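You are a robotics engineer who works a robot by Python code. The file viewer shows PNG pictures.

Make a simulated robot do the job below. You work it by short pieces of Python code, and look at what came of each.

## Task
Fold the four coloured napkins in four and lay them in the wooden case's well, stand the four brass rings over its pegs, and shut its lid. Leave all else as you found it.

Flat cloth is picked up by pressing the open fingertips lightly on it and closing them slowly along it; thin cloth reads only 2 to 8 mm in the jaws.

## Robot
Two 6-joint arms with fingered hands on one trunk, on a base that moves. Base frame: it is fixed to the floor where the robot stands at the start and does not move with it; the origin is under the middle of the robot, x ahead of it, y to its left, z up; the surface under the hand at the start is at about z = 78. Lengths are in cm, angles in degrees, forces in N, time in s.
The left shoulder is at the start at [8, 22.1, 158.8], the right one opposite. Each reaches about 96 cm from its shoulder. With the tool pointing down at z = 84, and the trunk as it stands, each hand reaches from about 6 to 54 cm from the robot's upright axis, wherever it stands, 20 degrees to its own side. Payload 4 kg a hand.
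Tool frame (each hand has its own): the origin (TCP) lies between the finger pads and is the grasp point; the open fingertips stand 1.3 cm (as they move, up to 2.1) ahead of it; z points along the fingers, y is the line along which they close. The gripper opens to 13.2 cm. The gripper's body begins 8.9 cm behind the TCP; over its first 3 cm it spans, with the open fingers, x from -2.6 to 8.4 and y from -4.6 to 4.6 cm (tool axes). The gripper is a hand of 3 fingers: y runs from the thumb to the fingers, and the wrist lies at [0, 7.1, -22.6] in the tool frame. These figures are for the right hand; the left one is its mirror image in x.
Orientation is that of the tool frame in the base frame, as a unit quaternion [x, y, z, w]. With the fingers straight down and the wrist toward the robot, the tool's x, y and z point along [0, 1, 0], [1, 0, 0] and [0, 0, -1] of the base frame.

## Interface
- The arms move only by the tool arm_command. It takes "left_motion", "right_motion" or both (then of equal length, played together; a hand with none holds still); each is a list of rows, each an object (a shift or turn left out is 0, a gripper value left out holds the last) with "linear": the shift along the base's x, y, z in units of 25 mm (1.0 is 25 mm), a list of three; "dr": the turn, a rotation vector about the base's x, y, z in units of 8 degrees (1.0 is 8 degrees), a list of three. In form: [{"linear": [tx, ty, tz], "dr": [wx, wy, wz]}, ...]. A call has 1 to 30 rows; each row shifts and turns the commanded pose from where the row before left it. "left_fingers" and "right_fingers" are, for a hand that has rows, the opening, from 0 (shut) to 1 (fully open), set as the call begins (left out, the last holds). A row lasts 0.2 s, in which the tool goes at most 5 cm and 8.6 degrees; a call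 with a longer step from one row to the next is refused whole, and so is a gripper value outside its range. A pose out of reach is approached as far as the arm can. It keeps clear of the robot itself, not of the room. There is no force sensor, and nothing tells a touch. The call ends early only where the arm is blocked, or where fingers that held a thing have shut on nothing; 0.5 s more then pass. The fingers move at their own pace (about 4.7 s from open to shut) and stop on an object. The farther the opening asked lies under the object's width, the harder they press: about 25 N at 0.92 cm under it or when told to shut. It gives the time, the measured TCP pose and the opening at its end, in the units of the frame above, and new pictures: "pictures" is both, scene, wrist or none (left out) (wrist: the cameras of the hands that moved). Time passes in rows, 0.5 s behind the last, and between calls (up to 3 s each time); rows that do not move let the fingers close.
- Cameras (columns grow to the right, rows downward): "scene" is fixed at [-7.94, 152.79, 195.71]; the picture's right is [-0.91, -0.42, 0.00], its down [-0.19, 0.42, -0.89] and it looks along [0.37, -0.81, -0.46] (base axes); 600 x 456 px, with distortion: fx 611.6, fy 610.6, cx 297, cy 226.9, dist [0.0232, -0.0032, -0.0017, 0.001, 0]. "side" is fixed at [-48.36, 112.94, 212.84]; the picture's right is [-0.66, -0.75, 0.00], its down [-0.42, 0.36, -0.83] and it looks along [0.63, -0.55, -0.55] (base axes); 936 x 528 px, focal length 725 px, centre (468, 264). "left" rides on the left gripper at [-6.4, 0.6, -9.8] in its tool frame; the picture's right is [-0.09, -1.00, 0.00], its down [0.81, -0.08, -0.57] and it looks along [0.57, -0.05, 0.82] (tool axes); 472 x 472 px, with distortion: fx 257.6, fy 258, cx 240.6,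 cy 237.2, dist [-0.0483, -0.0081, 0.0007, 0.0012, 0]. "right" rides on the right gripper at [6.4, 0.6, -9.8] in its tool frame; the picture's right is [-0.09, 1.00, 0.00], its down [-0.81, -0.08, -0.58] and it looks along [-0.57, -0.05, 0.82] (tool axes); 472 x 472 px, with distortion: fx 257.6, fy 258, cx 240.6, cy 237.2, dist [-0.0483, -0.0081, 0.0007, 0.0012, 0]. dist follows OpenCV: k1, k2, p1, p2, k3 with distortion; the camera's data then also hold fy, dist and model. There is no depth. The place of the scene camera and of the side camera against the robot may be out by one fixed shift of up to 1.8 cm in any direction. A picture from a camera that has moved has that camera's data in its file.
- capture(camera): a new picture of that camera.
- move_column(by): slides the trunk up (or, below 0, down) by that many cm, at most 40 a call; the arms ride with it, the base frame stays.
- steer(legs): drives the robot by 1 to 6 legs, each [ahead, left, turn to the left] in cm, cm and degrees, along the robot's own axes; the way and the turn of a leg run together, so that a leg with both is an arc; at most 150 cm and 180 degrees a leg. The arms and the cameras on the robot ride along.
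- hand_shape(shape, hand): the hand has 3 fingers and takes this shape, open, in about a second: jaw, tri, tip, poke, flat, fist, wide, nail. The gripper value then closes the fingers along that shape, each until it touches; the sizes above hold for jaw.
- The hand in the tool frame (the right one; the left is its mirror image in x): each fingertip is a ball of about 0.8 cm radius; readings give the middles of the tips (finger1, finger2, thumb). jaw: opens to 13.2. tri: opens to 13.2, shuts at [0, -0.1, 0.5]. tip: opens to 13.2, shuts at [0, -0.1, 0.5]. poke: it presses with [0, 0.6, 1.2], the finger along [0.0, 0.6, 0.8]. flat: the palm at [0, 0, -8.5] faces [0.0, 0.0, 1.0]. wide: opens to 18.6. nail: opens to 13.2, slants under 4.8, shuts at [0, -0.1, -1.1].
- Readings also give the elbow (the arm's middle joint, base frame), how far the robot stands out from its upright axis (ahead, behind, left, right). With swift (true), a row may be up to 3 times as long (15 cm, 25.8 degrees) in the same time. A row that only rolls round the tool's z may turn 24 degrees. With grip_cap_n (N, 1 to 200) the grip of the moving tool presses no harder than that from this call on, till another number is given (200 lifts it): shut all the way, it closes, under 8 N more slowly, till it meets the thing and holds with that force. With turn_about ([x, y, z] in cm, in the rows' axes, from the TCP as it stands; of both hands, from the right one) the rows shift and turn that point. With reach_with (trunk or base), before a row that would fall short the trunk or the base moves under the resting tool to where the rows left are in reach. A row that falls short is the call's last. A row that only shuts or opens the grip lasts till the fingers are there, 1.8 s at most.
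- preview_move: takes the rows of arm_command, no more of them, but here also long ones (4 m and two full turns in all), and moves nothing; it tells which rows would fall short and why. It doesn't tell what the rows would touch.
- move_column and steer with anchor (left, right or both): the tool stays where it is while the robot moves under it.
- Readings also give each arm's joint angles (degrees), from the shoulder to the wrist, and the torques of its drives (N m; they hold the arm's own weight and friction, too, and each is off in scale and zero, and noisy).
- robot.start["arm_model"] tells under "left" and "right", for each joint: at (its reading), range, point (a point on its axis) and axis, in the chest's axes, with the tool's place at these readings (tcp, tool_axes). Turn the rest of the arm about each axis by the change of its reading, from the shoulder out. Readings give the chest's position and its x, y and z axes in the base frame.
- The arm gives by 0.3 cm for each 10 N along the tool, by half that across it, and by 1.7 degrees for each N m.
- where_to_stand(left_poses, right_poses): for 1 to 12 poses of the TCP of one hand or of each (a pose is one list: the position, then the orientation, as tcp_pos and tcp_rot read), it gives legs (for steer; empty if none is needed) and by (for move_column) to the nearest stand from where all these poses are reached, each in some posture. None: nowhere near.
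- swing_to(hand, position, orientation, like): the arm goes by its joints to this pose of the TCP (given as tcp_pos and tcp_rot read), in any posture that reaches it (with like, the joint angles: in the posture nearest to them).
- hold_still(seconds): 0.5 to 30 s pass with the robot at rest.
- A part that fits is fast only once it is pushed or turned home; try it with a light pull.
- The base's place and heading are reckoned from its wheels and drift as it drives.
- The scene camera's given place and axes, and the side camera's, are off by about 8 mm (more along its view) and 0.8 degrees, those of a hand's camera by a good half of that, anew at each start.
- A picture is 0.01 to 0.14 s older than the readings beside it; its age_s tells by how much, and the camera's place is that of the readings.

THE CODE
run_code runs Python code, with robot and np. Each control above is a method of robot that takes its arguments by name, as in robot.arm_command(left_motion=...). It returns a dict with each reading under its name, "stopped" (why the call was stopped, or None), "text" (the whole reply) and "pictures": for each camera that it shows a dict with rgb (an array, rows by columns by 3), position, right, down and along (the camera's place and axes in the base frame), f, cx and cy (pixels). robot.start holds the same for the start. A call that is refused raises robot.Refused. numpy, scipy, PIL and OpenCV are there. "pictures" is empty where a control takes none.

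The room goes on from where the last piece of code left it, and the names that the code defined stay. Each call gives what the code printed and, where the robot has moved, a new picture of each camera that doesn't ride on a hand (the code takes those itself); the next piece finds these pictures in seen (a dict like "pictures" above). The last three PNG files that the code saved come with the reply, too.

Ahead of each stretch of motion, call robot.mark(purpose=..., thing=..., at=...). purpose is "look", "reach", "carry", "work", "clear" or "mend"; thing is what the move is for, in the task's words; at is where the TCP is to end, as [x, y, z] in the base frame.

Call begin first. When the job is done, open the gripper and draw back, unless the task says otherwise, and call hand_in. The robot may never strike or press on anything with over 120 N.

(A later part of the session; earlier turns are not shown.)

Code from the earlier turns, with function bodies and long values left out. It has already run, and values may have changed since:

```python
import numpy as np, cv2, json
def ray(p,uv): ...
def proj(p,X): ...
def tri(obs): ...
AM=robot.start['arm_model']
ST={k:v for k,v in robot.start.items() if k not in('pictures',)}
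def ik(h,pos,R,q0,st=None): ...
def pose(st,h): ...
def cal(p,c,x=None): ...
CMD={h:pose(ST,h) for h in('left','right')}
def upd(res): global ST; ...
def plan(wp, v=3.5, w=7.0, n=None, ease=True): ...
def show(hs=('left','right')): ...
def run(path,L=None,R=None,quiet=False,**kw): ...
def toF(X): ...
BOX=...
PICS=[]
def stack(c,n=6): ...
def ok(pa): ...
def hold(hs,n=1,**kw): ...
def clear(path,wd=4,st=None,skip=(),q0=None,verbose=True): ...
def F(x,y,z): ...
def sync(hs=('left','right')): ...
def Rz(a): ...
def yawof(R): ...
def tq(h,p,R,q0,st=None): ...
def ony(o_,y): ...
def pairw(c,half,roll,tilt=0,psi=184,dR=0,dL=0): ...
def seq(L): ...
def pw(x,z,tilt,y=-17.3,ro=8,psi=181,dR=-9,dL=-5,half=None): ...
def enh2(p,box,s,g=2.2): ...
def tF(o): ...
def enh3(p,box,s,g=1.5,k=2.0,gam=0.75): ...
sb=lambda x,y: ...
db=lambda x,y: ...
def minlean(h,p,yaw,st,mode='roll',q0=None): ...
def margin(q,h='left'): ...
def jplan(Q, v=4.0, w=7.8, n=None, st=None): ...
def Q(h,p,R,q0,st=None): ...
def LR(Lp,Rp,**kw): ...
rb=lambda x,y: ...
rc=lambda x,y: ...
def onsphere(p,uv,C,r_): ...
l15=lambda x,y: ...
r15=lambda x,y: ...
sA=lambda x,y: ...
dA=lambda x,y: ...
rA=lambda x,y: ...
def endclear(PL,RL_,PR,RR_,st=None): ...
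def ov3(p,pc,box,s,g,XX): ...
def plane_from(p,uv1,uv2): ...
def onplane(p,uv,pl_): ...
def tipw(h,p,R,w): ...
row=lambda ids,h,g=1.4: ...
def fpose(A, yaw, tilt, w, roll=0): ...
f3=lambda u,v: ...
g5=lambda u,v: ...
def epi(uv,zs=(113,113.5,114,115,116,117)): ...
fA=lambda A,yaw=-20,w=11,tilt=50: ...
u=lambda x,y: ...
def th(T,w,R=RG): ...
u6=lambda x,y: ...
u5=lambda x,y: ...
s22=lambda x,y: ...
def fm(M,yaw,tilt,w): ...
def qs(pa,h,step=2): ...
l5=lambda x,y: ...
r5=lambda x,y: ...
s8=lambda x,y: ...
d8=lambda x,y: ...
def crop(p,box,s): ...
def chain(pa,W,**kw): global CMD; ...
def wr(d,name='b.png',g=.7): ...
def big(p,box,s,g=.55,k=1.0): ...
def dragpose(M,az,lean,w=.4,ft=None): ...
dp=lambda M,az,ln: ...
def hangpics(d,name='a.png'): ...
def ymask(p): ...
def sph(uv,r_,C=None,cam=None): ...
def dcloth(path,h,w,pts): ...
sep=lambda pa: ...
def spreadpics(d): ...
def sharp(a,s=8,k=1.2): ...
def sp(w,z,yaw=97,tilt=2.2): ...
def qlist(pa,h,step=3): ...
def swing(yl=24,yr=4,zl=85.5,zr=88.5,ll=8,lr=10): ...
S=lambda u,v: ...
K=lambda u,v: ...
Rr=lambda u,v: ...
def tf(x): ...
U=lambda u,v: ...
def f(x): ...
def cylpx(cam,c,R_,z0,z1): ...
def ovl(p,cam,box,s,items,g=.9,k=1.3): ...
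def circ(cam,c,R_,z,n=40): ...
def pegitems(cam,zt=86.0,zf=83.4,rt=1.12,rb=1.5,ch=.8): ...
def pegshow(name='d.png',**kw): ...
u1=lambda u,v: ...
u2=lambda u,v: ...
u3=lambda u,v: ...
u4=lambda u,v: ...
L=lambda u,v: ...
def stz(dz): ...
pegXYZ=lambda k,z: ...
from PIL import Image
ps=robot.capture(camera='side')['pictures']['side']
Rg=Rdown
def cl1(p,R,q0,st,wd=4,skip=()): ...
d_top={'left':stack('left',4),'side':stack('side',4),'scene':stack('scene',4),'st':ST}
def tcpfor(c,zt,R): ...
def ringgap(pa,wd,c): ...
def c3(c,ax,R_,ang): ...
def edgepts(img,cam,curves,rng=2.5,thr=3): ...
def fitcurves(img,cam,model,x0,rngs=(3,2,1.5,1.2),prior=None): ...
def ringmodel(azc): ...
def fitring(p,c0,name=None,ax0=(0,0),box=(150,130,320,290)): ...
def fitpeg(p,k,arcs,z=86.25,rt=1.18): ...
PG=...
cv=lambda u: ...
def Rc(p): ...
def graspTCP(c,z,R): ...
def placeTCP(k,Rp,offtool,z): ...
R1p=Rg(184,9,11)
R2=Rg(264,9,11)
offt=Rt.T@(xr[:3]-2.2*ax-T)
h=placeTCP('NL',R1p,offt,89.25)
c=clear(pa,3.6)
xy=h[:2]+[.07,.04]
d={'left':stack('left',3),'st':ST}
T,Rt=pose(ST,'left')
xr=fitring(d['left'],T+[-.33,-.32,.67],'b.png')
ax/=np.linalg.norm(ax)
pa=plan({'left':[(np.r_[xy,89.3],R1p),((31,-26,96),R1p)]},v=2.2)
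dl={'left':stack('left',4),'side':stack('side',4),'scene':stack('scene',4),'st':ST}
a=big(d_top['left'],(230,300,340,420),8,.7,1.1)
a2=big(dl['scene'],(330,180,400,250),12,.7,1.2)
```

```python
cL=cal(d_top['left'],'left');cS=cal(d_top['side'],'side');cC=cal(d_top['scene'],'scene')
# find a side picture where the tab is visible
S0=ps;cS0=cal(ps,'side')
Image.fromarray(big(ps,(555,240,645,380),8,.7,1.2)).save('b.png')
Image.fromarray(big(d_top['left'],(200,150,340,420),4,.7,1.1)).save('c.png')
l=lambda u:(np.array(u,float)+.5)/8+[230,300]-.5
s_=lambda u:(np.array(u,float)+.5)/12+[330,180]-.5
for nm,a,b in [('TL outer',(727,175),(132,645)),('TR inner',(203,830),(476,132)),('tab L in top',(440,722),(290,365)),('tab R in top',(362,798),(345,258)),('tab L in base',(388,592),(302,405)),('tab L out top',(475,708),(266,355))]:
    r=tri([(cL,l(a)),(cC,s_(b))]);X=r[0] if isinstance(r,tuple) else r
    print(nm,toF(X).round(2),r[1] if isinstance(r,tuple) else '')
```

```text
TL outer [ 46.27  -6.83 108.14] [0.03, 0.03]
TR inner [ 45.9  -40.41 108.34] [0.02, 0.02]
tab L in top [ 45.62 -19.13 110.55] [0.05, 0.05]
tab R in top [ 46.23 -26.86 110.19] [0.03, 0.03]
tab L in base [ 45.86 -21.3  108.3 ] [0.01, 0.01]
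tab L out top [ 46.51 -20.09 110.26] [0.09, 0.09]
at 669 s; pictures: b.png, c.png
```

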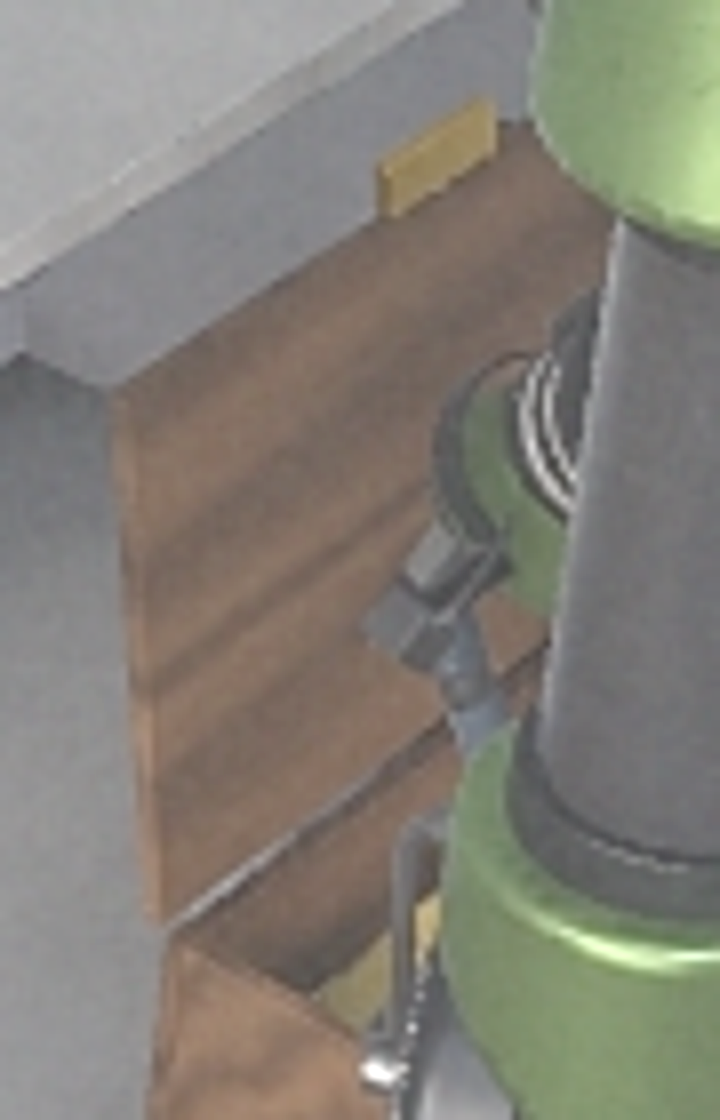

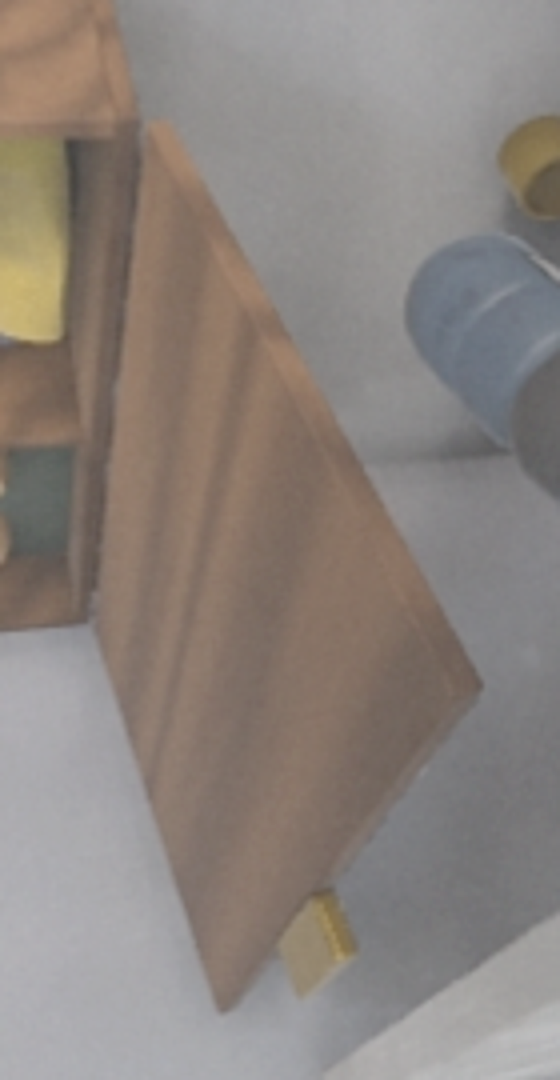

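```python
def onFy(cam,uv,y):
    o,v=ray(cam,uv);o=toF(o);v=toF(v);return (o+v*(y-o[1])/v[1]).round(2)
l4=lambda u:(np.array(u,float)+.5)/4+[200,150]-.5
for nm,u,y in [('case back-left top outer',(137,119),-6.9),('lid BL inner',(148,127),-6.9),('lid BL outer',(168,121),-6.9),('TL outer',(483,686),-6.9),('TL inner',(457,700),-6.9),('TR inner',(222,1013),-40.8),('BR inner',(96,622),-40.8)]: print(nm,onFy(cL,l4(u),y))
for nm,u,y in [('tab in base',(388,592),-20.85),('out base',(425,580),-20.85),('in top',(440,722),-20.85),('out top',(475,708),-20.85),('far in top',(362,798),-26.85),('far in base',(315,690),-26.85)]: print(nm,onFy(cL,l(u),y))
s8=lambda u:(np.array(u,float)+.5)/8+[555,240]-.5
for nm,u,y in [('side tab in top',(388,168),-20.85),('out top',(375,162),-20.85),('in base',(390,220),-20.85),('far in top',(494,102),-26.85),('far in base',(496,152),-26.85),('TL outer',(110,390),-6.9),('BL in',(165,925),-6.9),('BL out',(148,918),-6.9),('case BL',(170,940),-6.9)]: print(nm,onFy(cS0,s8(u),y))
print('case front-left top',onFy(cL,(139/2,362/2),-6.9),'front-left bottom',onFy(cL,(181/2,282/2),-6.9),'back-left bottom',onFy(cL,(452/2,284/2),-6.9))
# shelf front edge corner at the room's right wall and along
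for u in [(563/2,838/2),(567/2,857/2)]: print('shelf end',onFy(cL,u,-42.0),onFy(cL,u,-40))
print(AM['left']['range'])
```

```text
case back-left top outer [41.74 -6.9  88.36]
lid BL inner [42.04 -6.9  88.8 ]
lid BL outer [42.75 -6.9  88.47]
TL outer [ 46.29  -6.9  108.12]
TL inner [ 45.63  -6.9  108.35]
TR inner [ 46.   -40.8  108.22]
BR inner [ 42.48 -40.8   88.27]
tab in base [ 45.74 -20.85 108.4 ]
out base [ 46.35 -20.85 108.31]
in top [ 46.07 -20.85 110.26]
out top [ 46.65 -20.85 110.15]
far in top [ 46.2  -26.85 110.19]
far in base [ 45.77 -26.85 108.44]
side tab in top [ 46.14 -20.85 110.33]
out top [ 46.66 -20.85 110.32]
in base [ 45.81 -20.85 108.46]
far in top [ 46.21 -26.85 110.18]
far in base [ 45.86 -26.85 108.37]
TL outer [ 46.32  -6.9  108.29]
BL in [41.96 -6.9  89.08]
BL out [42.65 -6.9  88.96]
case BL [41.7 -6.9 88.6]
case front-left top [22.   -6.9  88.47] front-left bottom [22.08 -6.9  78.69] back-left bottom [41.83 -6.9  78.38]
shelf end [ 50.5  -42.   111.27] [ 49.98 -40.   111.44]
shelf end [ 50.5  -42.   112.75] [ 49.98 -40.   112.87]
[[-107.0, 107.0], [-66.0, 124.0], [0.0, 0.0], [2.0, 147.0], [-164.0, 164.0], [-115.0, 115.0], [-172.0, 172.0]]
at 669 s; pictures: none, as the robot has not moved
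```

```python
pr_=stack('right',3);Image.fromarray(big(pr_,(0,0,472,472),2,.7,1.1)).save('d.png')
def Fl(a,b,n=30): return np.array([F(*x) for x in np.linspace(a,b,n)])
def ov2(p,cam,box,s,Ls): return ovl(p,cam,box,s,[(proj(cam,Fl(a,b,n)),col) for a,b,n,col in Ls],.7,1.15)
Ls=[((49.2,-40,113),(49.2,37,113),78,(255,0,0)),((50,-40,113),(50,37,113),78,(0,0,255)),((50,-40,111.3),(50,37,111.3),78,(0,160,0))]
Image.fromarray(ov2(d_top['scene'],cC,(270,165,380,305),7,Ls)).save('a.png')
A_=ov2(d_top['left'],cL,(270,340,390,440),8,Ls);B_=ov2(ps,cS0,(520,215,640,300),8,Ls)
Image.fromarray(np.vstack([A_,B_])).save('b.png')
print(ST['right_fingertips'],ST['right_gripper_width'])
```

```text
Traceback (most recent call last):
  File "code363", line 7, in <module>
    A_=ov2(d_top['left'],cL,(270,340,390,440),8,Ls);B_=ov2(ps,cS0,(520,215,640,300),8,Ls)
  File "code363", line 4, in ov2
    def ov2(p,cam,box,s,Ls): return ovl(p,cam,box,s,[(proj(cam,Fl(a,b,n)),col) for a,b,n,col in Ls],.7,1.15)
                                    ~~~^^^^^^^^^^^^^^^^^^^^^^^^^^^^^^^^^^^^^^^^^^^^^^^^^^^^^^^^^^^^^^^^^^^^^
  File "code319", line 18, in ovl
    for u,v in uv: cv2.circle(im,(int(round((u+.5-box[0])*s)),int(round((v+.5-box[1])*s))),1,col,-1)
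                   ~~~~~~~~~~^^^^^^^^^^^^^^^^^^^^^^^^^^^^^^^^^^^^^^^^^^^^^^^^^^^^^^^^^^^^^^^^^^^^^^^
cv2.error: OpenCV(4.12.0) :-1: error: (-5:Bad argument) in function 'circle'
> Overload resolution failed:
>  - Can't parse 'center'. Sequence item with index 0 has a wrong type
>  - Can't parse 'center'. Sequence item with index 0 has a wrong type
at 669 s; pictures: d.png, a.png
```

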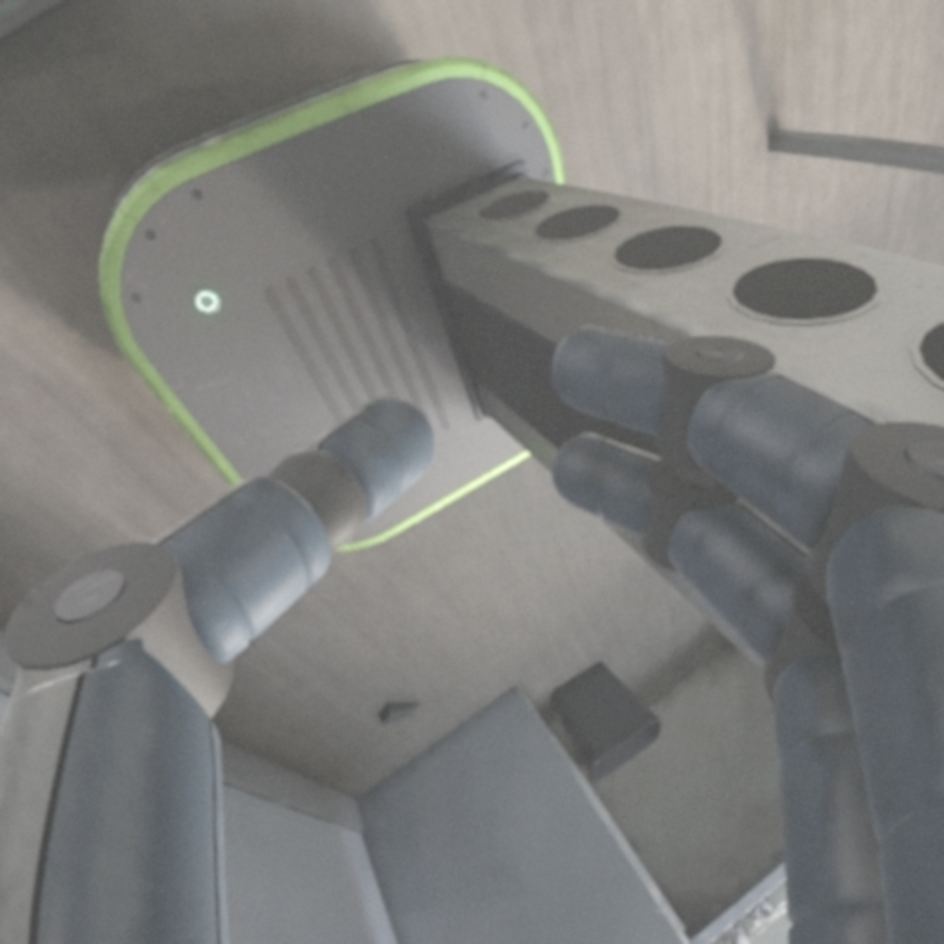

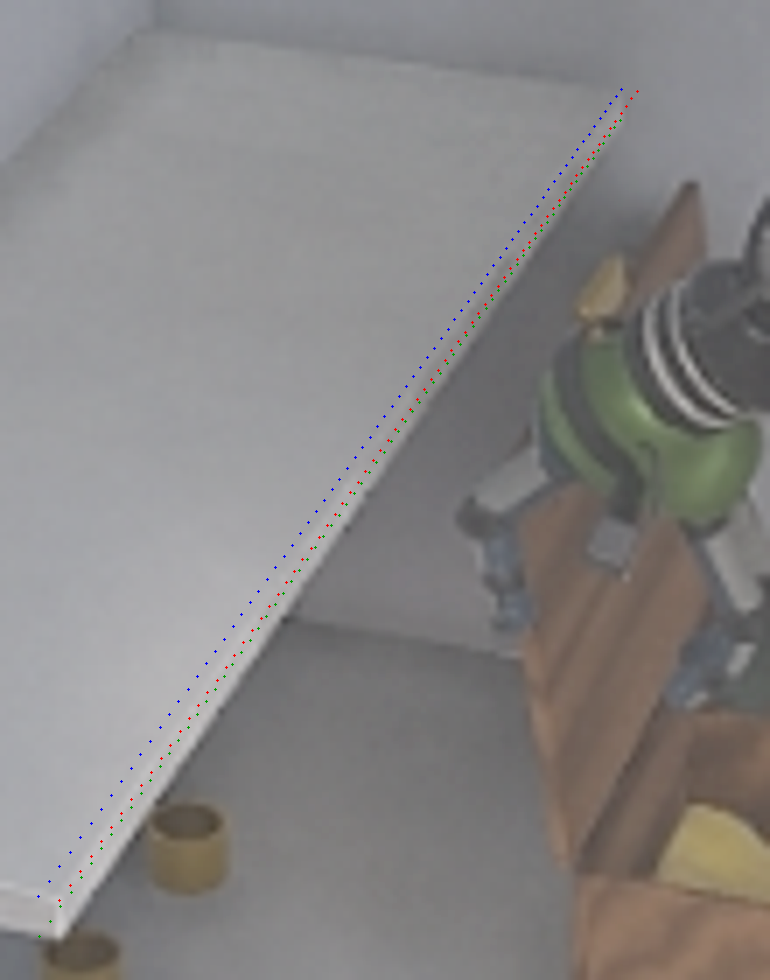

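```python
cR=cal(pr_,'right');Tr,Rr=pose(ST,'right')
def onTx(uv,x):
    o,v=ray(cR,np.array(uv)/2-.25);o=Rr.T@(o-Tr);v=Rr.T@v;return (o+v*(x-o[0])/v[0]).round(2)
print(ST['right_fingertips'],ST['right_gripper_width'])
for x in (2.0,2.2): print('x',x,'DIP',onTx((718,355),x),'edges',onTx((664,352),x),onTx((775,360),x))
for x in (2.2,2.4): print('x',x,'PIP',onTx((938,457),x),'edge',onTx((848,455),x))
for x in (1.0,1.25): print('x',x,'thumb MP',onTx((88,595),x),'edges',onTx((8,645),x),onTx((178,562),x))
print('thumb IP',onTx((320,497),0),'tip',onTx((392,440),0),'f tip',onTx((595,368),1.2))
print(np.round(AM['right']['point'],1),np.round(AM['right']['axis'],2),AM['right']['at'],AM['right']['tcp'],np.round(AM['right']['tool_axes'],2))
```

```text
[[1.28, 2.03, 0.54], [-1.24, 1.93, 0.5], [0.03, -2.13, 0.42]] 2.38
x 2.0 DIP [ 2.    3.6  -1.01] edges [ 2.    2.85 -0.74] [ 2.    4.33 -1.33]
x 2.2 DIP [ 2.2   3.4  -1.45] edges [ 2.2   2.69 -1.2 ] [ 2.2   4.08 -1.76]
x 2.2 PIP [ 2.2   4.61 -4.27] edge [ 2.2   3.74 -4.13]
x 2.4 PIP [ 2.4   4.33 -4.54] edge [ 2.4   3.52 -4.4 ]
x 1.0 thumb MP [ 1.   -5.07 -4.25] edges [ 1.   -5.67 -5.  ] [ 1.   -4.09 -3.75]
x 1.25 thumb MP [ 1.25 -4.76 -4.49] edges [ 1.25 -5.33 -5.19] [ 1.25 -3.84 -4.02]
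thumb IP [ 0.   -3.11 -1.21] tip [ 0.   -2.06  0.57] f tip [1.2  2.03 0.61]
[[  7.7 -22.3  10.4]
 [  7.7 -22.3   0. ]
 [  3.7 -22.2 -10.5]
 [ -2.1 -22.2 -36.4]
 [  8.7 -22.2 -40.4]
 [ 32.  -22.2 -41. ]
 [ 30.6 -22.2 -47.8]] [[ 0.    0.   -1.  ]
 [-0.   -1.   -0.  ]
 [ 0.    0.    0.  ]
 [-0.   -1.   -0.  ]
 [ 1.   -0.   -0.02]
 [-0.   -1.   -0.  ]
 [-0.19  0.   -0.98]] [0.02, -21.04, 0.0, 109.62, 0.02, -99.88, -0.04] [36.64, -22.18, -64.14] [[-0.    1.    0.  ]
 [ 0.88 -0.    0.48]
 [ 0.48  0.   -0.88]]
at 669 s; pictures: none, as the robot has not moved
```

```python
HX,HZ=42.15,88.6   # hinge (F frame), on the lid's inner face
def er(t): t=np.radians(t);return np.array([-np.cos(t),np.sin(t)])
def nn_(t): t=np.radians(t);return np.array([np.sin(t),np.cos(t)])
H2=np.array([HX,HZ])
print('tab mid top model',H2+21.95*er(100.4)+.35*nn_(100.4),'measured (46.4,110.25)')
def hand2d(wd):
    s=(wd-2.4)/2
    return {'f':[((2.0+s,.52),.8),((3.55+s*.85,-1.1),.82),((4.6+s*.6,-4.3),1.0),((2.8,-9),1.1)],'t':[((-2.1-s,.42),.8),((-3.15-s*.85,-1.2),.82),((-5.0-s*.6,-4.3),1.15),((-3.2,-10),1.2)]}
def gaps(T2,al,th,wd):
    out={}
    for k,ch in hand2d(wd).items():
        P=[];Rr_=[]
        for (a,ra),(b,rb) in zip(ch[:-1],ch[1:]): P+=list(np.linspace(a,b,14));Rr_+=list(np.linspace(ra,rb,14))
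        P=np.array(P);Rr_=np.array(Rr_);W=T2+P[:,:1]*nn_(al)-P[:,1:]*er(al)
        loc=np.c_[(W-H2)@er(th),(W-H2)@nn_(th)]
        bx=lambda X,lo,hi:(np.linalg.norm(np.maximum(0,np.maximum(np.array(lo)-X,X-np.array(hi))),axis=1)-Rr_).min()
        out[k]=round(min(bx(loc,(0,0),(20.05,.72)),bx(loc,(20,.06),(21.95,.66))),2);out[k+'r']=round(loc[0,0],1)
        out[k+'_shelf']=round(bx(W,(49.6,111.2),(80,113)),1);out[k+'_case']=round(bx(W,(22.05,78),(42.2,88.5)),1)
    return out
def cage(th,al,wd,rmax,side,g):
    # place so that the outer-most tip is at radius rmax and the given side has gap g to the lid
    ch=hand2d(wd);f=ch['f'][0][0];t=ch['t'][0][0]
    of=f[0]*nn_(al)-f[1]*er(al);ot=t[0]*nn_(al)-t[1]*er(al)
    a,b=of@er(th),ot@er(th);r=rmax-np.logaddexp(a*2,b*2)/2
    from scipy.optimize import brentq
    n0=(.7+.8-of@nn_(th)) if side=='f' else (-.8-ot@nn_(th))
    T2=H2+r*er(th)+n0*nn_(th)
    for i in range(4):
        e=gaps(T2,al,th,wd)[side]-g;T2=T2+(-e if side=='f' else e)*nn_(th)
    return T2
YT=-23.3
def P3(T2): return F(T2[0],YT,T2[1])
def R3(al,yaw=1.0): return Rg(yaw,90-al,0)
st0=stz(0);q=[0,0,0,108,0,-110,0]
for th,al,side,rm in [(100.4,52,'f',21.1),(90,52,'f',21.0),(75,52,'t',20.9),(60,51,'t',20.9),(45,50,'t',20.9),(30,48,'t',20.9),(15,46,'t',21.0),(6,45,'t',21.2),(0,45,'t',21.25)]:
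    T2=cage(th,al,2.3,rm,side,0);q,e=ik('right',P3(T2),R3(al),q,st0)
    print(th,T2.round(2),{k:float(v) for k,v in gaps(T2,al,th,2.3).items() if abs(v)<3 or k[-1]=='r'},q.round(0),round(e,2))
```

```text
tab mid top model [ 46.46 110.13] measured (46.4,110.25)
100.4 [ 45.62 108.28] {'f': 0.0, 'fr': 21.1, 'f_shelf': 1.1, 't': 0.39, 'tr': 18.2} [  -4.   -9.    0.  121.   -0. -114.    3.] 0.0
90 [ 41.75 108.8 ] {'f': 0.0, 'fr': 21.0, 't': 0.95, 'tr': 18.6} [  -4.  -15.    0.  127.   -0. -114.    3.] 0.0
75 [ 37.71 108.73] {'f': 1.46, 'fr': 20.9, 't': 0.0, 'tr': 19.4} [  -4.  -22.    0.  132.   -0. -112.    3.] 0.0
60 [ 32.69 107.34] {'f': 1.73, 'fr': 20.8, 't': -0.0, 'tr': 20.2} [  -3.  -32.    0.  135.   -0. -105.    2.] 0.0
45 [ 28.27 104.37] {'f': 1.73, 'fr': 20.3, 't': 0.0, 'tr': 20.7} [ -3. -41.   0. 134.  -0. -94.   2.] 0.0
30 [ 24.95 100.08] {'f': 1.51, 'fr': 19.5, 't': 0.0, 'tr': 20.9} [ -3. -46.   0. 128.  -0. -80.   2.] 0.0
15 [22.86 95.04] {'f': 1.12, 'fr': 18.8, 't': -0.0, 'tr': 21.0} [ -3. -48.   0. 119.  -0. -67.   2.] 0.0
6 [22.13 91.74] {'f': 0.7, 'fr': 18.6, 't': 0.0, 'tr': 21.2, 't_case': 1.0} [ -3. -47.   0. 112.  -0. -61.   2.] 0.0
0 [22.05 89.44] {'f': 0.33, 'fr': 18.3, 'f_case': 1.1, 't': -0.0, 'tr': 21.2, 't_case': 0.3} [ -3. -45.   0. 108.  -0. -58.   2.] 0.0
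at 669 s; pictures: none, as the robot has not moved
```

```python
for i in range(8):
    z0=88.6+2.5*i;x0=42.15+(z0-88.6)*.184;BOX['lid%d'%i]=([x0,-40.9,z0],[x0+.46+.72,-6.8,z0+2.5])
BOX['tab']=([45.7,-26.9,108.3],[46.7,-20.8,110.3]);BOX['shelf']=([49.3,-60,111.1],[80,37.6,113.2])
def approach(st):
    Tpre=np.array([41.5,112.3])
    qR=ik('right',P3(Tpre),R3(43),[0,-10,0,120,0,-110,0],st)[0]
    qm=np.array([0,-40,0,126,0,-72,-75.])
    pr=jplan({'right':[qm,qR]},st=st,v=3.8,w=8.0)
    N=len(pr['right'])
    n1=min(N,13)
    pl=plan({'left':[((31,-10,CMD['left'][0][2]-3),Rg(186,5,16)),((31,7,107),Rg(188,0,22))]},n=n1)['left']
    pl=pl+[pl[-1]]*(N-len(pl))
    return {'left':pl,'right':pr['right']},qR
sv=dict(CMD)
for h_ in CMD: CMD[h_]=(CMD[h_][0]+[0,0,22.0],CMD[h_][1])
pa,qR=approach(st0);print(qR.round(0))
print(clear(pa,{'left':4.4,'right':3.6},st0))
print([p.round(0).tolist() for p,R in pa['right']])
CMD.update(sv)
```

```text
[  -4.  -20.    0.  134.   -1. -107.    3.]
left 23 rows ikerr 0.0 qend [ -27.  -34.    0.  134.   -9.  -57. -135.] maxdq 8.0 {}
right 23 rows ikerr 0.0 qend [  -4.  -20.    0.  134.   -1. -107.    3.] maxdq 8.0 {'lid7': (3.2, 'f2', 19), 'tab': (2.5, 'f2', 20)}
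between arms (8.5, 'f1', 'wrist', 3)
2.4838572814594757
[[8.0, -20.0, 92.0], [9.0, -19.0, 93.0], [10.0, -18.0, 93.0], [12.0, -17.0, 94.0], [13.0, -16.0, 94.0], [15.0, -15.0, 95.0], [17.0, -14.0, 96.0], [19.0, -14.0, 97.0], [21.0, -13.0, 97.0], [23.0, -13.0, 98.0], [25.0, -13.0, 99.0], [27.0, -13.0, 100.0], [29.0, -13.0, 101.0], [31.0, -14.0, 102.0], [33.0, -14.0, 103.0], [35.0, -15.0, 104.0], [37.0, -16.0, 106.0], [38.0, -17.0, 107.0], [40.0, -17.0, 108.0], [41.0, -18.0, 109.0], [42.0, -19.0, 111.0], [43.0, -20.0, 112.0], [43.0, -20.0, 112.0]]
at 669 s; pictures: none, as the robot has not moved
```

```python
robot.mark(purpose='reach',thing='lid of the wooden case',at=[43,-20.3,112.3])
res=robot.move_column(by=22);upd(res);sync();show(['left','right'])
pa,qR=approach(ST)
print(clear(pa,{'left':4.4,'right':3.6}),ok(pa))
```

```text
left pos [ 30.98 -26.07 117.86] err [0. 0. 0.] rot err [0. 0. 0.] w 4.43 q [-66.6, 21.4, 0.0, 101.9, -27.0, -101.6, -115.2] tq [0.51, 15.99, 0.83, 8.07, -0.43, 0.28, 0.22]
right pos [  8.19 -20.21  92.12] err [0. 0. 0.] rot err [0. 0. 0.] w 2.38 q [1.3, -50.2, 0.0, 118.0, 0.5, -54.8, -168.7] tq [1.38, -5.42, -0.45, 7.71, 0.13, -0.03, -0.01]
t 672.2 stopped None chest [0.06, -0.19, 158.76]
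left 23 rows ikerr 0.0 qend [ -26.  -34.    0.  134.   -8.  -56. -136.] maxdq 7.0 {}
right 23 rows ikerr 0.0 qend [  -4.  -20.    0.  134.   -1. -107.    3.] maxdq 8.0 {'lid7': (3.2, 'f2', 19), 'tab': (2.5, 'f2', 20)}
between arms (8.4, 'f1', 'wrist', 3)
2.49819791890753 True
at 672 s; pictures: scene, side
```

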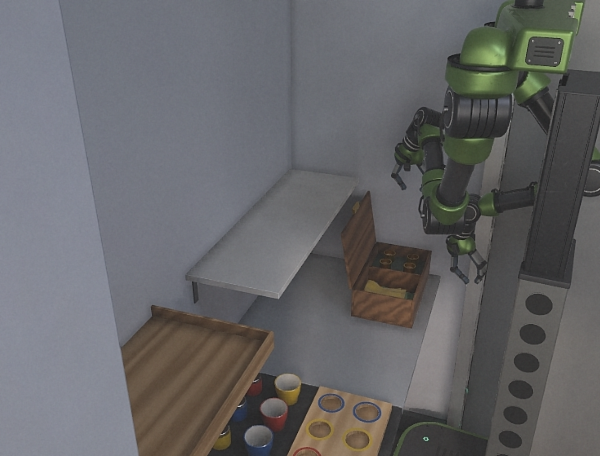

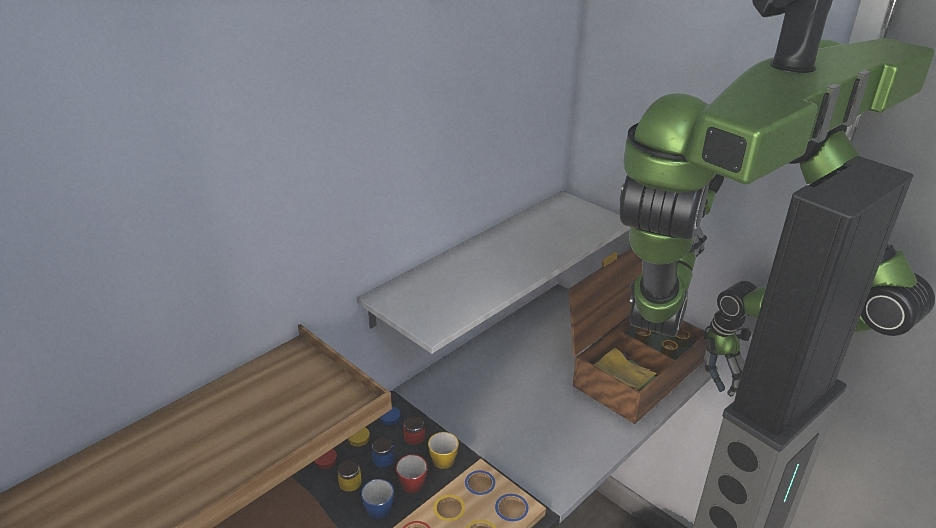

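```python
dfin={'left':stack('left',3),'side':stack('side',4),'scene':stack('scene',4),'st':ST};PICS.append(dfin)
Image.fromarray(np.hstack([big(dfin['side'],(555,300,715,430),5,.75,1.25),big(dfin['scene'],(335,225,445,333),6,.75,1.25)[:648].repeat(1,0)[np.r_[0:648,646:648]]])).save('c.png')
run(pa,R=3.6)
d={'left':stack('left',3),'right':stack('right',4),'st':ST};PICS.append(d)
def lidlines(th):
    out=[]
    pt=lambda r,n,y:np.r_[(H2+r*er(th)+n*nn_(th))[0],y,(H2+r*er(th)+n*nn_(th))[1]]
    for a,b,n in [((0,0,-6.9),(20.05,0,-6.9),21),((0,.72,-6.9),(20.05,.72,-6.9),21),((20.05,0,-6.9),(20.05,0,-40.8),35),((20.05,.72,-6.9),(20.05,.72,-40.8),35),((0,0,-40.8),(20.05,0,-40.8),21),
                  ((21.95,.06,-20.85),(21.95,.06,-26.85),13),((21.95,.66,-20.85),(21.95,.66,-26.85),13),((20.05,.06,-20.85),(21.95,.06,-20.85),5),((20.05,.66,-20.85),(21.95,.66,-20.85),5),((20.05,.06,-26.85),(21.95,.06,-26.85),5)]:
        out.append(Fl(pt(*a),pt(*b),n))
    return np.vstack(out)
def vis(cam,X):
    v=X-np.array(cam['position']);k=(v@np.array(cam['along']))/np.linalg.norm(v,axis=1)>.6;return proj(cam,X[k]) if k.any() else np.zeros((0,2))
def lidview(d,th,name):
    o=[]
    for c_ in ('left','right'):
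        cam=cal(d[c_],c_);o.append(ovl(d[c_],cam,(0,0,472,472),2,[(vis(cam,lidlines(th)),(255,0,0)),(vis(cam,Fl((49.6,-40,113),(49.6,0,113),60)),(0,0,255)),(vis(cam,Fl((49.6,-40,111.3),(49.6,0,111.3),60)),(0,0,255)),(vis(cam,Fl((22.05,-40.8,88.5),(22.05,-6.9,88.5),35)),(0,200,0)),(vis(cam,Fl((22.05,-6.9,88.5),(42,-6.9,88.5),21)),(0,200,0))],.7,1.15))
    Image.fromarray(np.hstack(o)).save(name)
lidview(d,100.4,'a.png')
```

```text
left pos [ 31.06   7.03 107.08] err [0.06 0.03 0.08] rot err [ 0.26  0.23 -0.11] w 4.43 q [-27.4, -33.5, 0.0, 134.3, -9.5, -57.2, -134.7] tq [0.57, -1.47, 0.38, 8.53, -0.32, 0.56, 0.27]
right pos [ 43.06 -20.19 112.31] err [0.04 0.16 0.01] rot err [-0.05 -0.08  0.13] w 3.64 q [-4.1, -20.3, 0.0, 134.5, -0.4, -107.1, 2.8] tq [1.18, 1.4, -0.65, 8.59, 0.12, 0.31, 0.0]
t 678.0 stopped None chest [0.07, 0.01, 158.76]
at 678 s; pictures: scene, side, c.png, a.png
```

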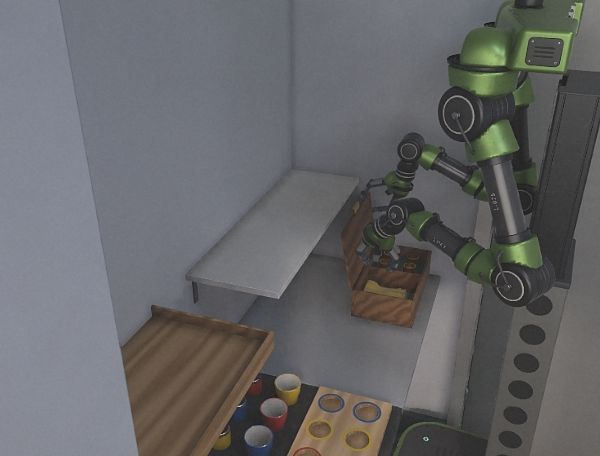

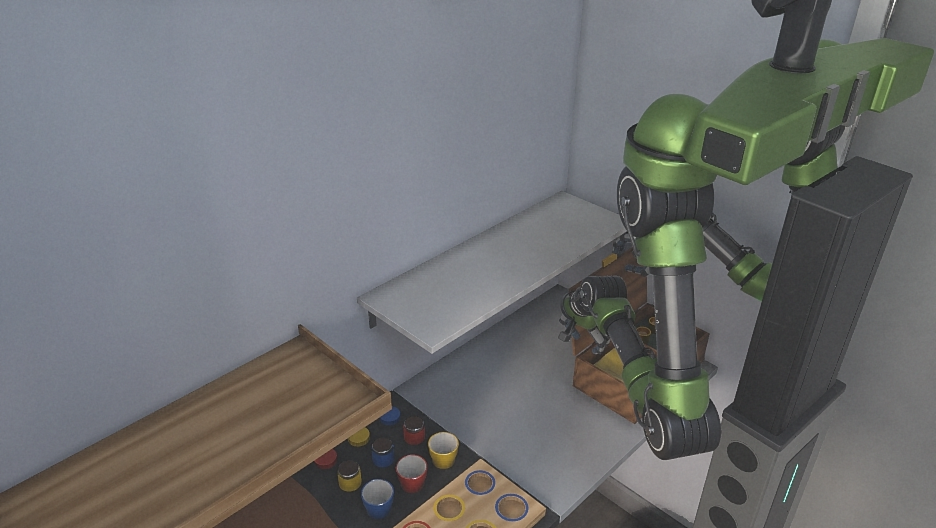

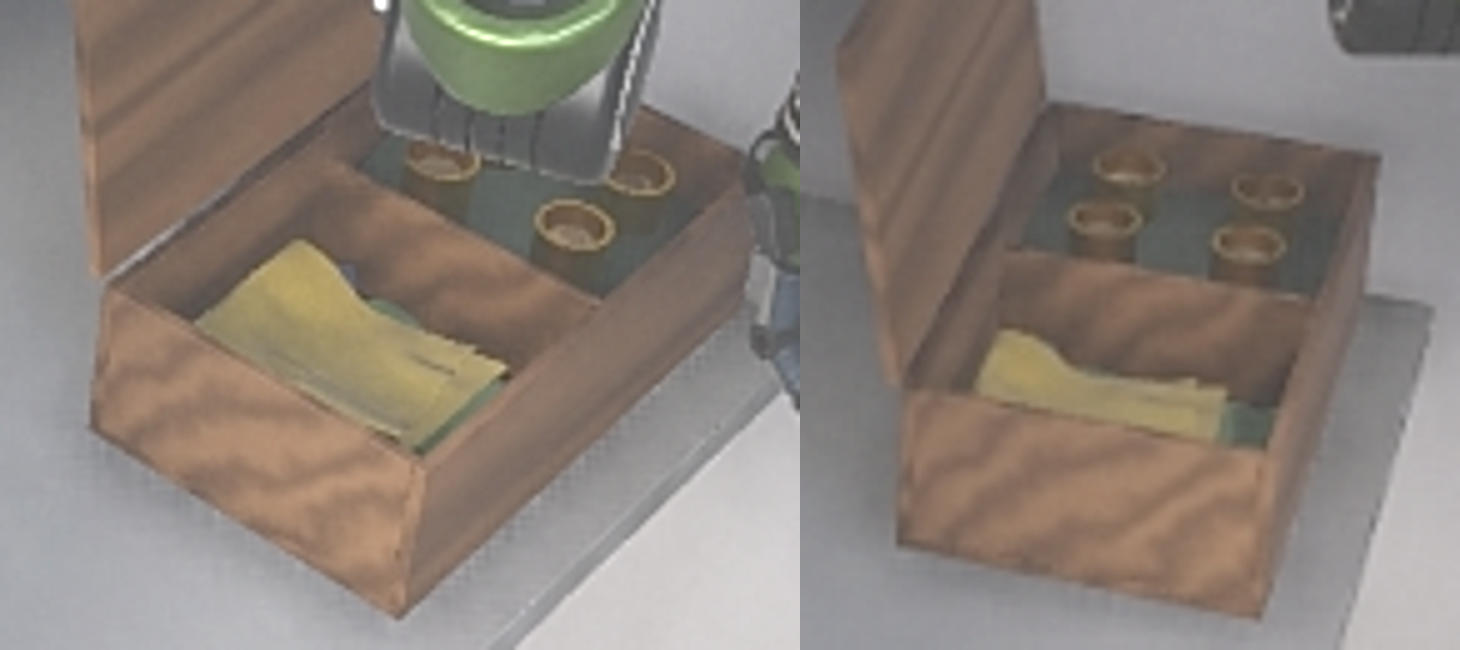

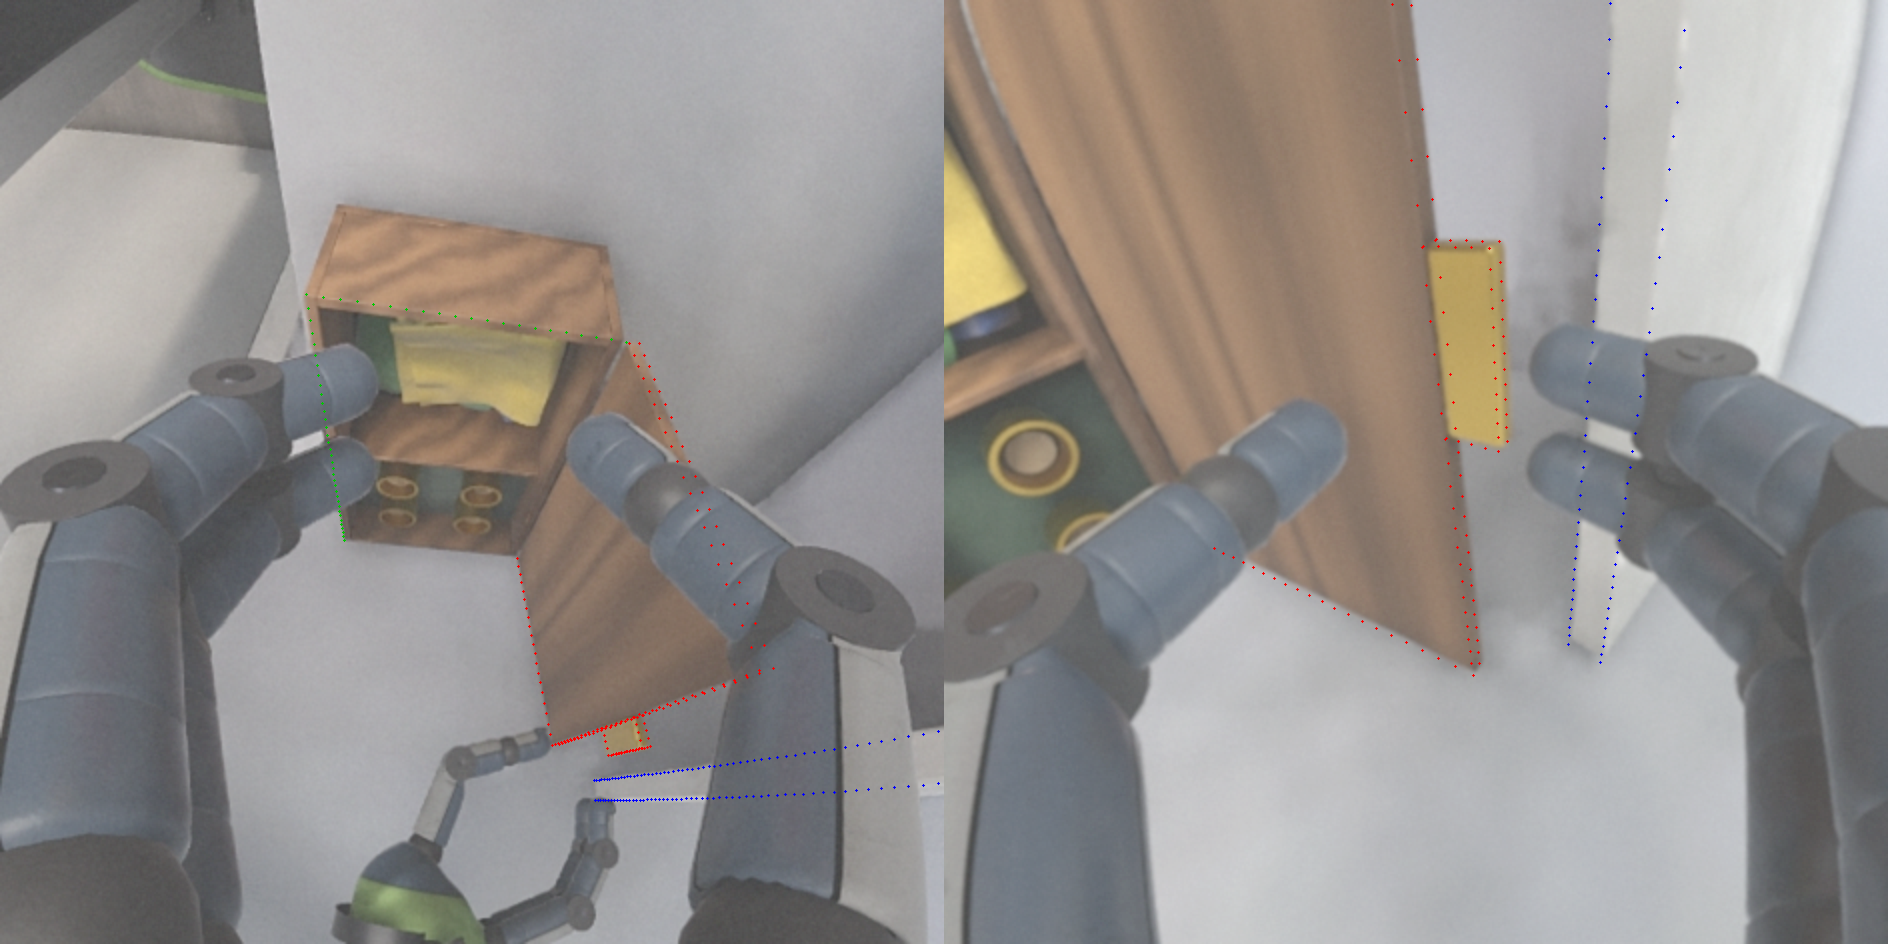

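```python
Tin=cage(100.4,49,3.6,21.05,'f',.35);print(Tin)
W=[((44.6,110.7),46),((Tin[0]+.05,Tin[1]+1.0),48.3),(tuple(Tin),49)]
pa=plan({'right':[(P3(np.array(t)),R3(a)) for t,a in W]},v=1.1)
def al_of(R): z=toF(R[:,2]);return np.degrees(np.arctan2(-z[2],z[0]))
mn=9
for p,R in pa['right']:
    f=toF(p);g_=gaps(f[[0,2]],al_of(R),100.4,3.6);print(f.round(2),round(al_of(R)),g_['f'],g_['t'],g_['f_shelf'],g_['fr']);mn=min(mn,g_['f'],g_['t'],g_['f_shelf'])
qlist(pa,'right',2)
if mn>.3 and ok(pa):
    robot.mark(purpose='reach',thing='lid of the wooden case',at=P3(Tin).round(1).tolist())
    run(pa)
    d={'left':stack('left',3),'right':stack('right',4),'st':ST};PICS.append(d);lidview(d,100.4,'b.png')
```

```text
[ 45.59 107.63]
[ 41.93 -23.3  112.21] 43 3.32 4.83 4.8 25.1
[ 42.79 -23.3  111.92] 44 2.67 3.96 3.8 24.9
[ 43.77 -23.3  111.4 ] 45 1.89 2.91 2.8 24.6
[ 44.55 -23.3  110.75] 46 1.28 2.07 2.0 24.0
[ 45.21 -23.3  109.9 ] 47 0.61 1.31 1.3 23.3
[ 45.63 -23.3  108.83] 48 0.36 0.75 0.9 22.3
[ 45.63 -23.3  108.03] 49 0.37 0.63 0.8 21.5
[ 45.59 -23.3  107.63] 49 0.35 0.61 0.8 21.0
right 0 [ 43.5 -20.3 112.2] [  -4.  -19.    0.  133.   -0. -108.    3.] 0.0
right 2 [ 45.3 -20.2 111.4] [  -4.  -15.    0.  130.   -0. -110.    3.] 0.0
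right 4 [ 46.7 -20.1 109.9] [  -4.  -12.    0.  125.   -0. -110.    3.] 0.0
right 6 [ 47.1 -20.1 108. ] [  -4.  -11.    0.  122.   -0. -109.    3.] 0.0
right pos [ 47.16 -19.98 107.63] err [ 0.05  0.08 -0.  ] rot err [0.09 0.11 0.16] w 3.64 q [-3.6, -11.5, 0.0, 121.4, 0.1, -109.0, 2.5] tq [0.8, 3.54, -0.48, 8.62, 0.12, 0.17, 0.02]
t 680.5 stopped None chest [0.11, 0.01, 158.76]
at 681 s; pictures: scene, side, b.png
```

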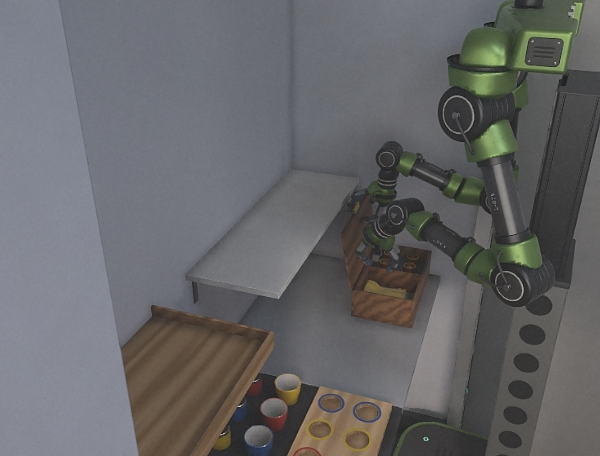

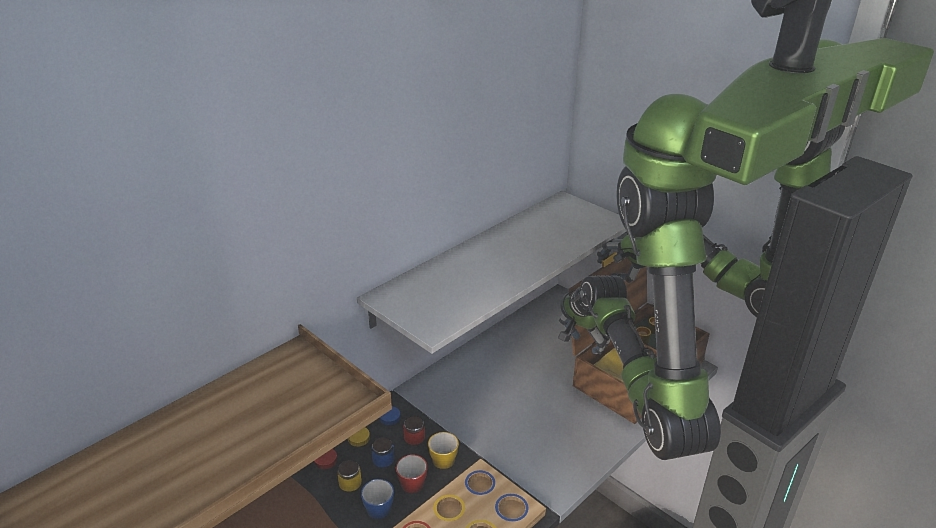

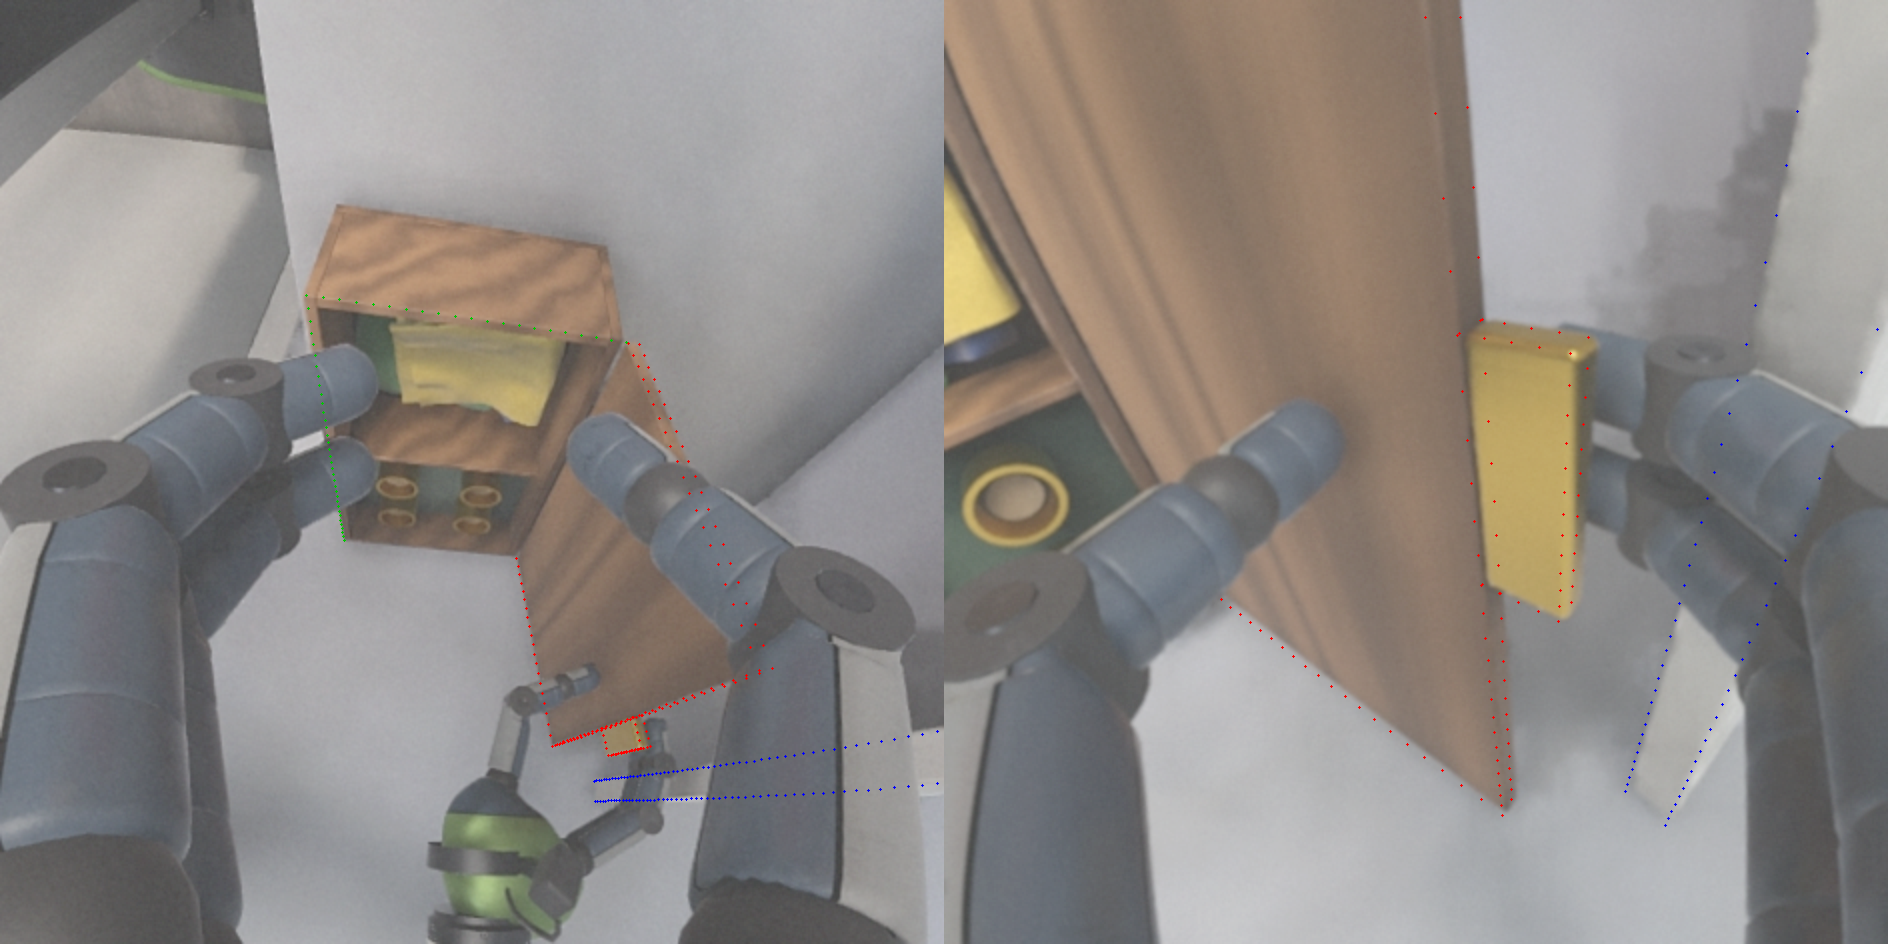

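```python
def mid(th,al,wd,rm): return (cage(th,al,wd,rm,'f',0)+cage(th,al,wd,rm,'t',0))/2
W=[(mid(th,al,2.5,rm),al) for th,al,rm in [(98,49,21.0),(92,49,20.9),(85,49,20.9),(78,49,20.8),(70,49,20.8)]]
pa=plan({'right':[(P3(t),R3(a)) for t,a in W]},v=1.3)
qlist(pa,'right',3);print(len(pa['right']),[t.round(2) for t,a in W])
if ok(pa):
    robot.mark(purpose='work',thing='lid of the wooden case',at=P3(np.array([22.05,89.3])).round(1).tolist())
    run(pa,R=2.5)
    d={'left':stack('left',3),'right':stack('right',4),'st':ST};PICS.append(d);lidview(d,70,'a.png');print(ST['right_fingertips'])
```

```text
right 0 [ 46.8 -20.1 108. ] [  -4.  -12.    0.  122.   -0. -109.    3.] 0.0
right 3 [ 43.4 -20.3 108.6] [  -4.  -17.    0.  127.   -0. -110.    3.] 0.0
right 6 [ 39.5 -20.6 108.4] [  -4.  -23.    0.  132.   -0. -108.    3.] 0.0
right 9 [ 36.9 -20.8 108. ] [  -4.  -28.    0.  134.   -0. -105.    3.] 0.0
10 [array([ 44.96, 108.19]), array([ 42.89, 108.47]), array([ 40.49, 108.64]), array([ 38.08, 108.44]), array([ 35.33, 107.96])]
right pos [ 36.78 -20.73 108.01] err [-0.09  0.05  0.05] rot err [0.09 0.11 0.16] w 2.38 q [-3.3, -28.6, 0.0, 134.4, 0.1, -104.9, 2.2] tq [0.94, -0.32, -0.46, 8.39, 0.11, 0.26, 0.06]
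t 683.2 stopped None chest [0.04, 0.01, 158.76]
[[1.19, 2.0, 0.58], [-1.24, 2.15, 0.56], [0.07, -2.2, 0.5]]
at 683 s; pictures: scene, side, a.png
```

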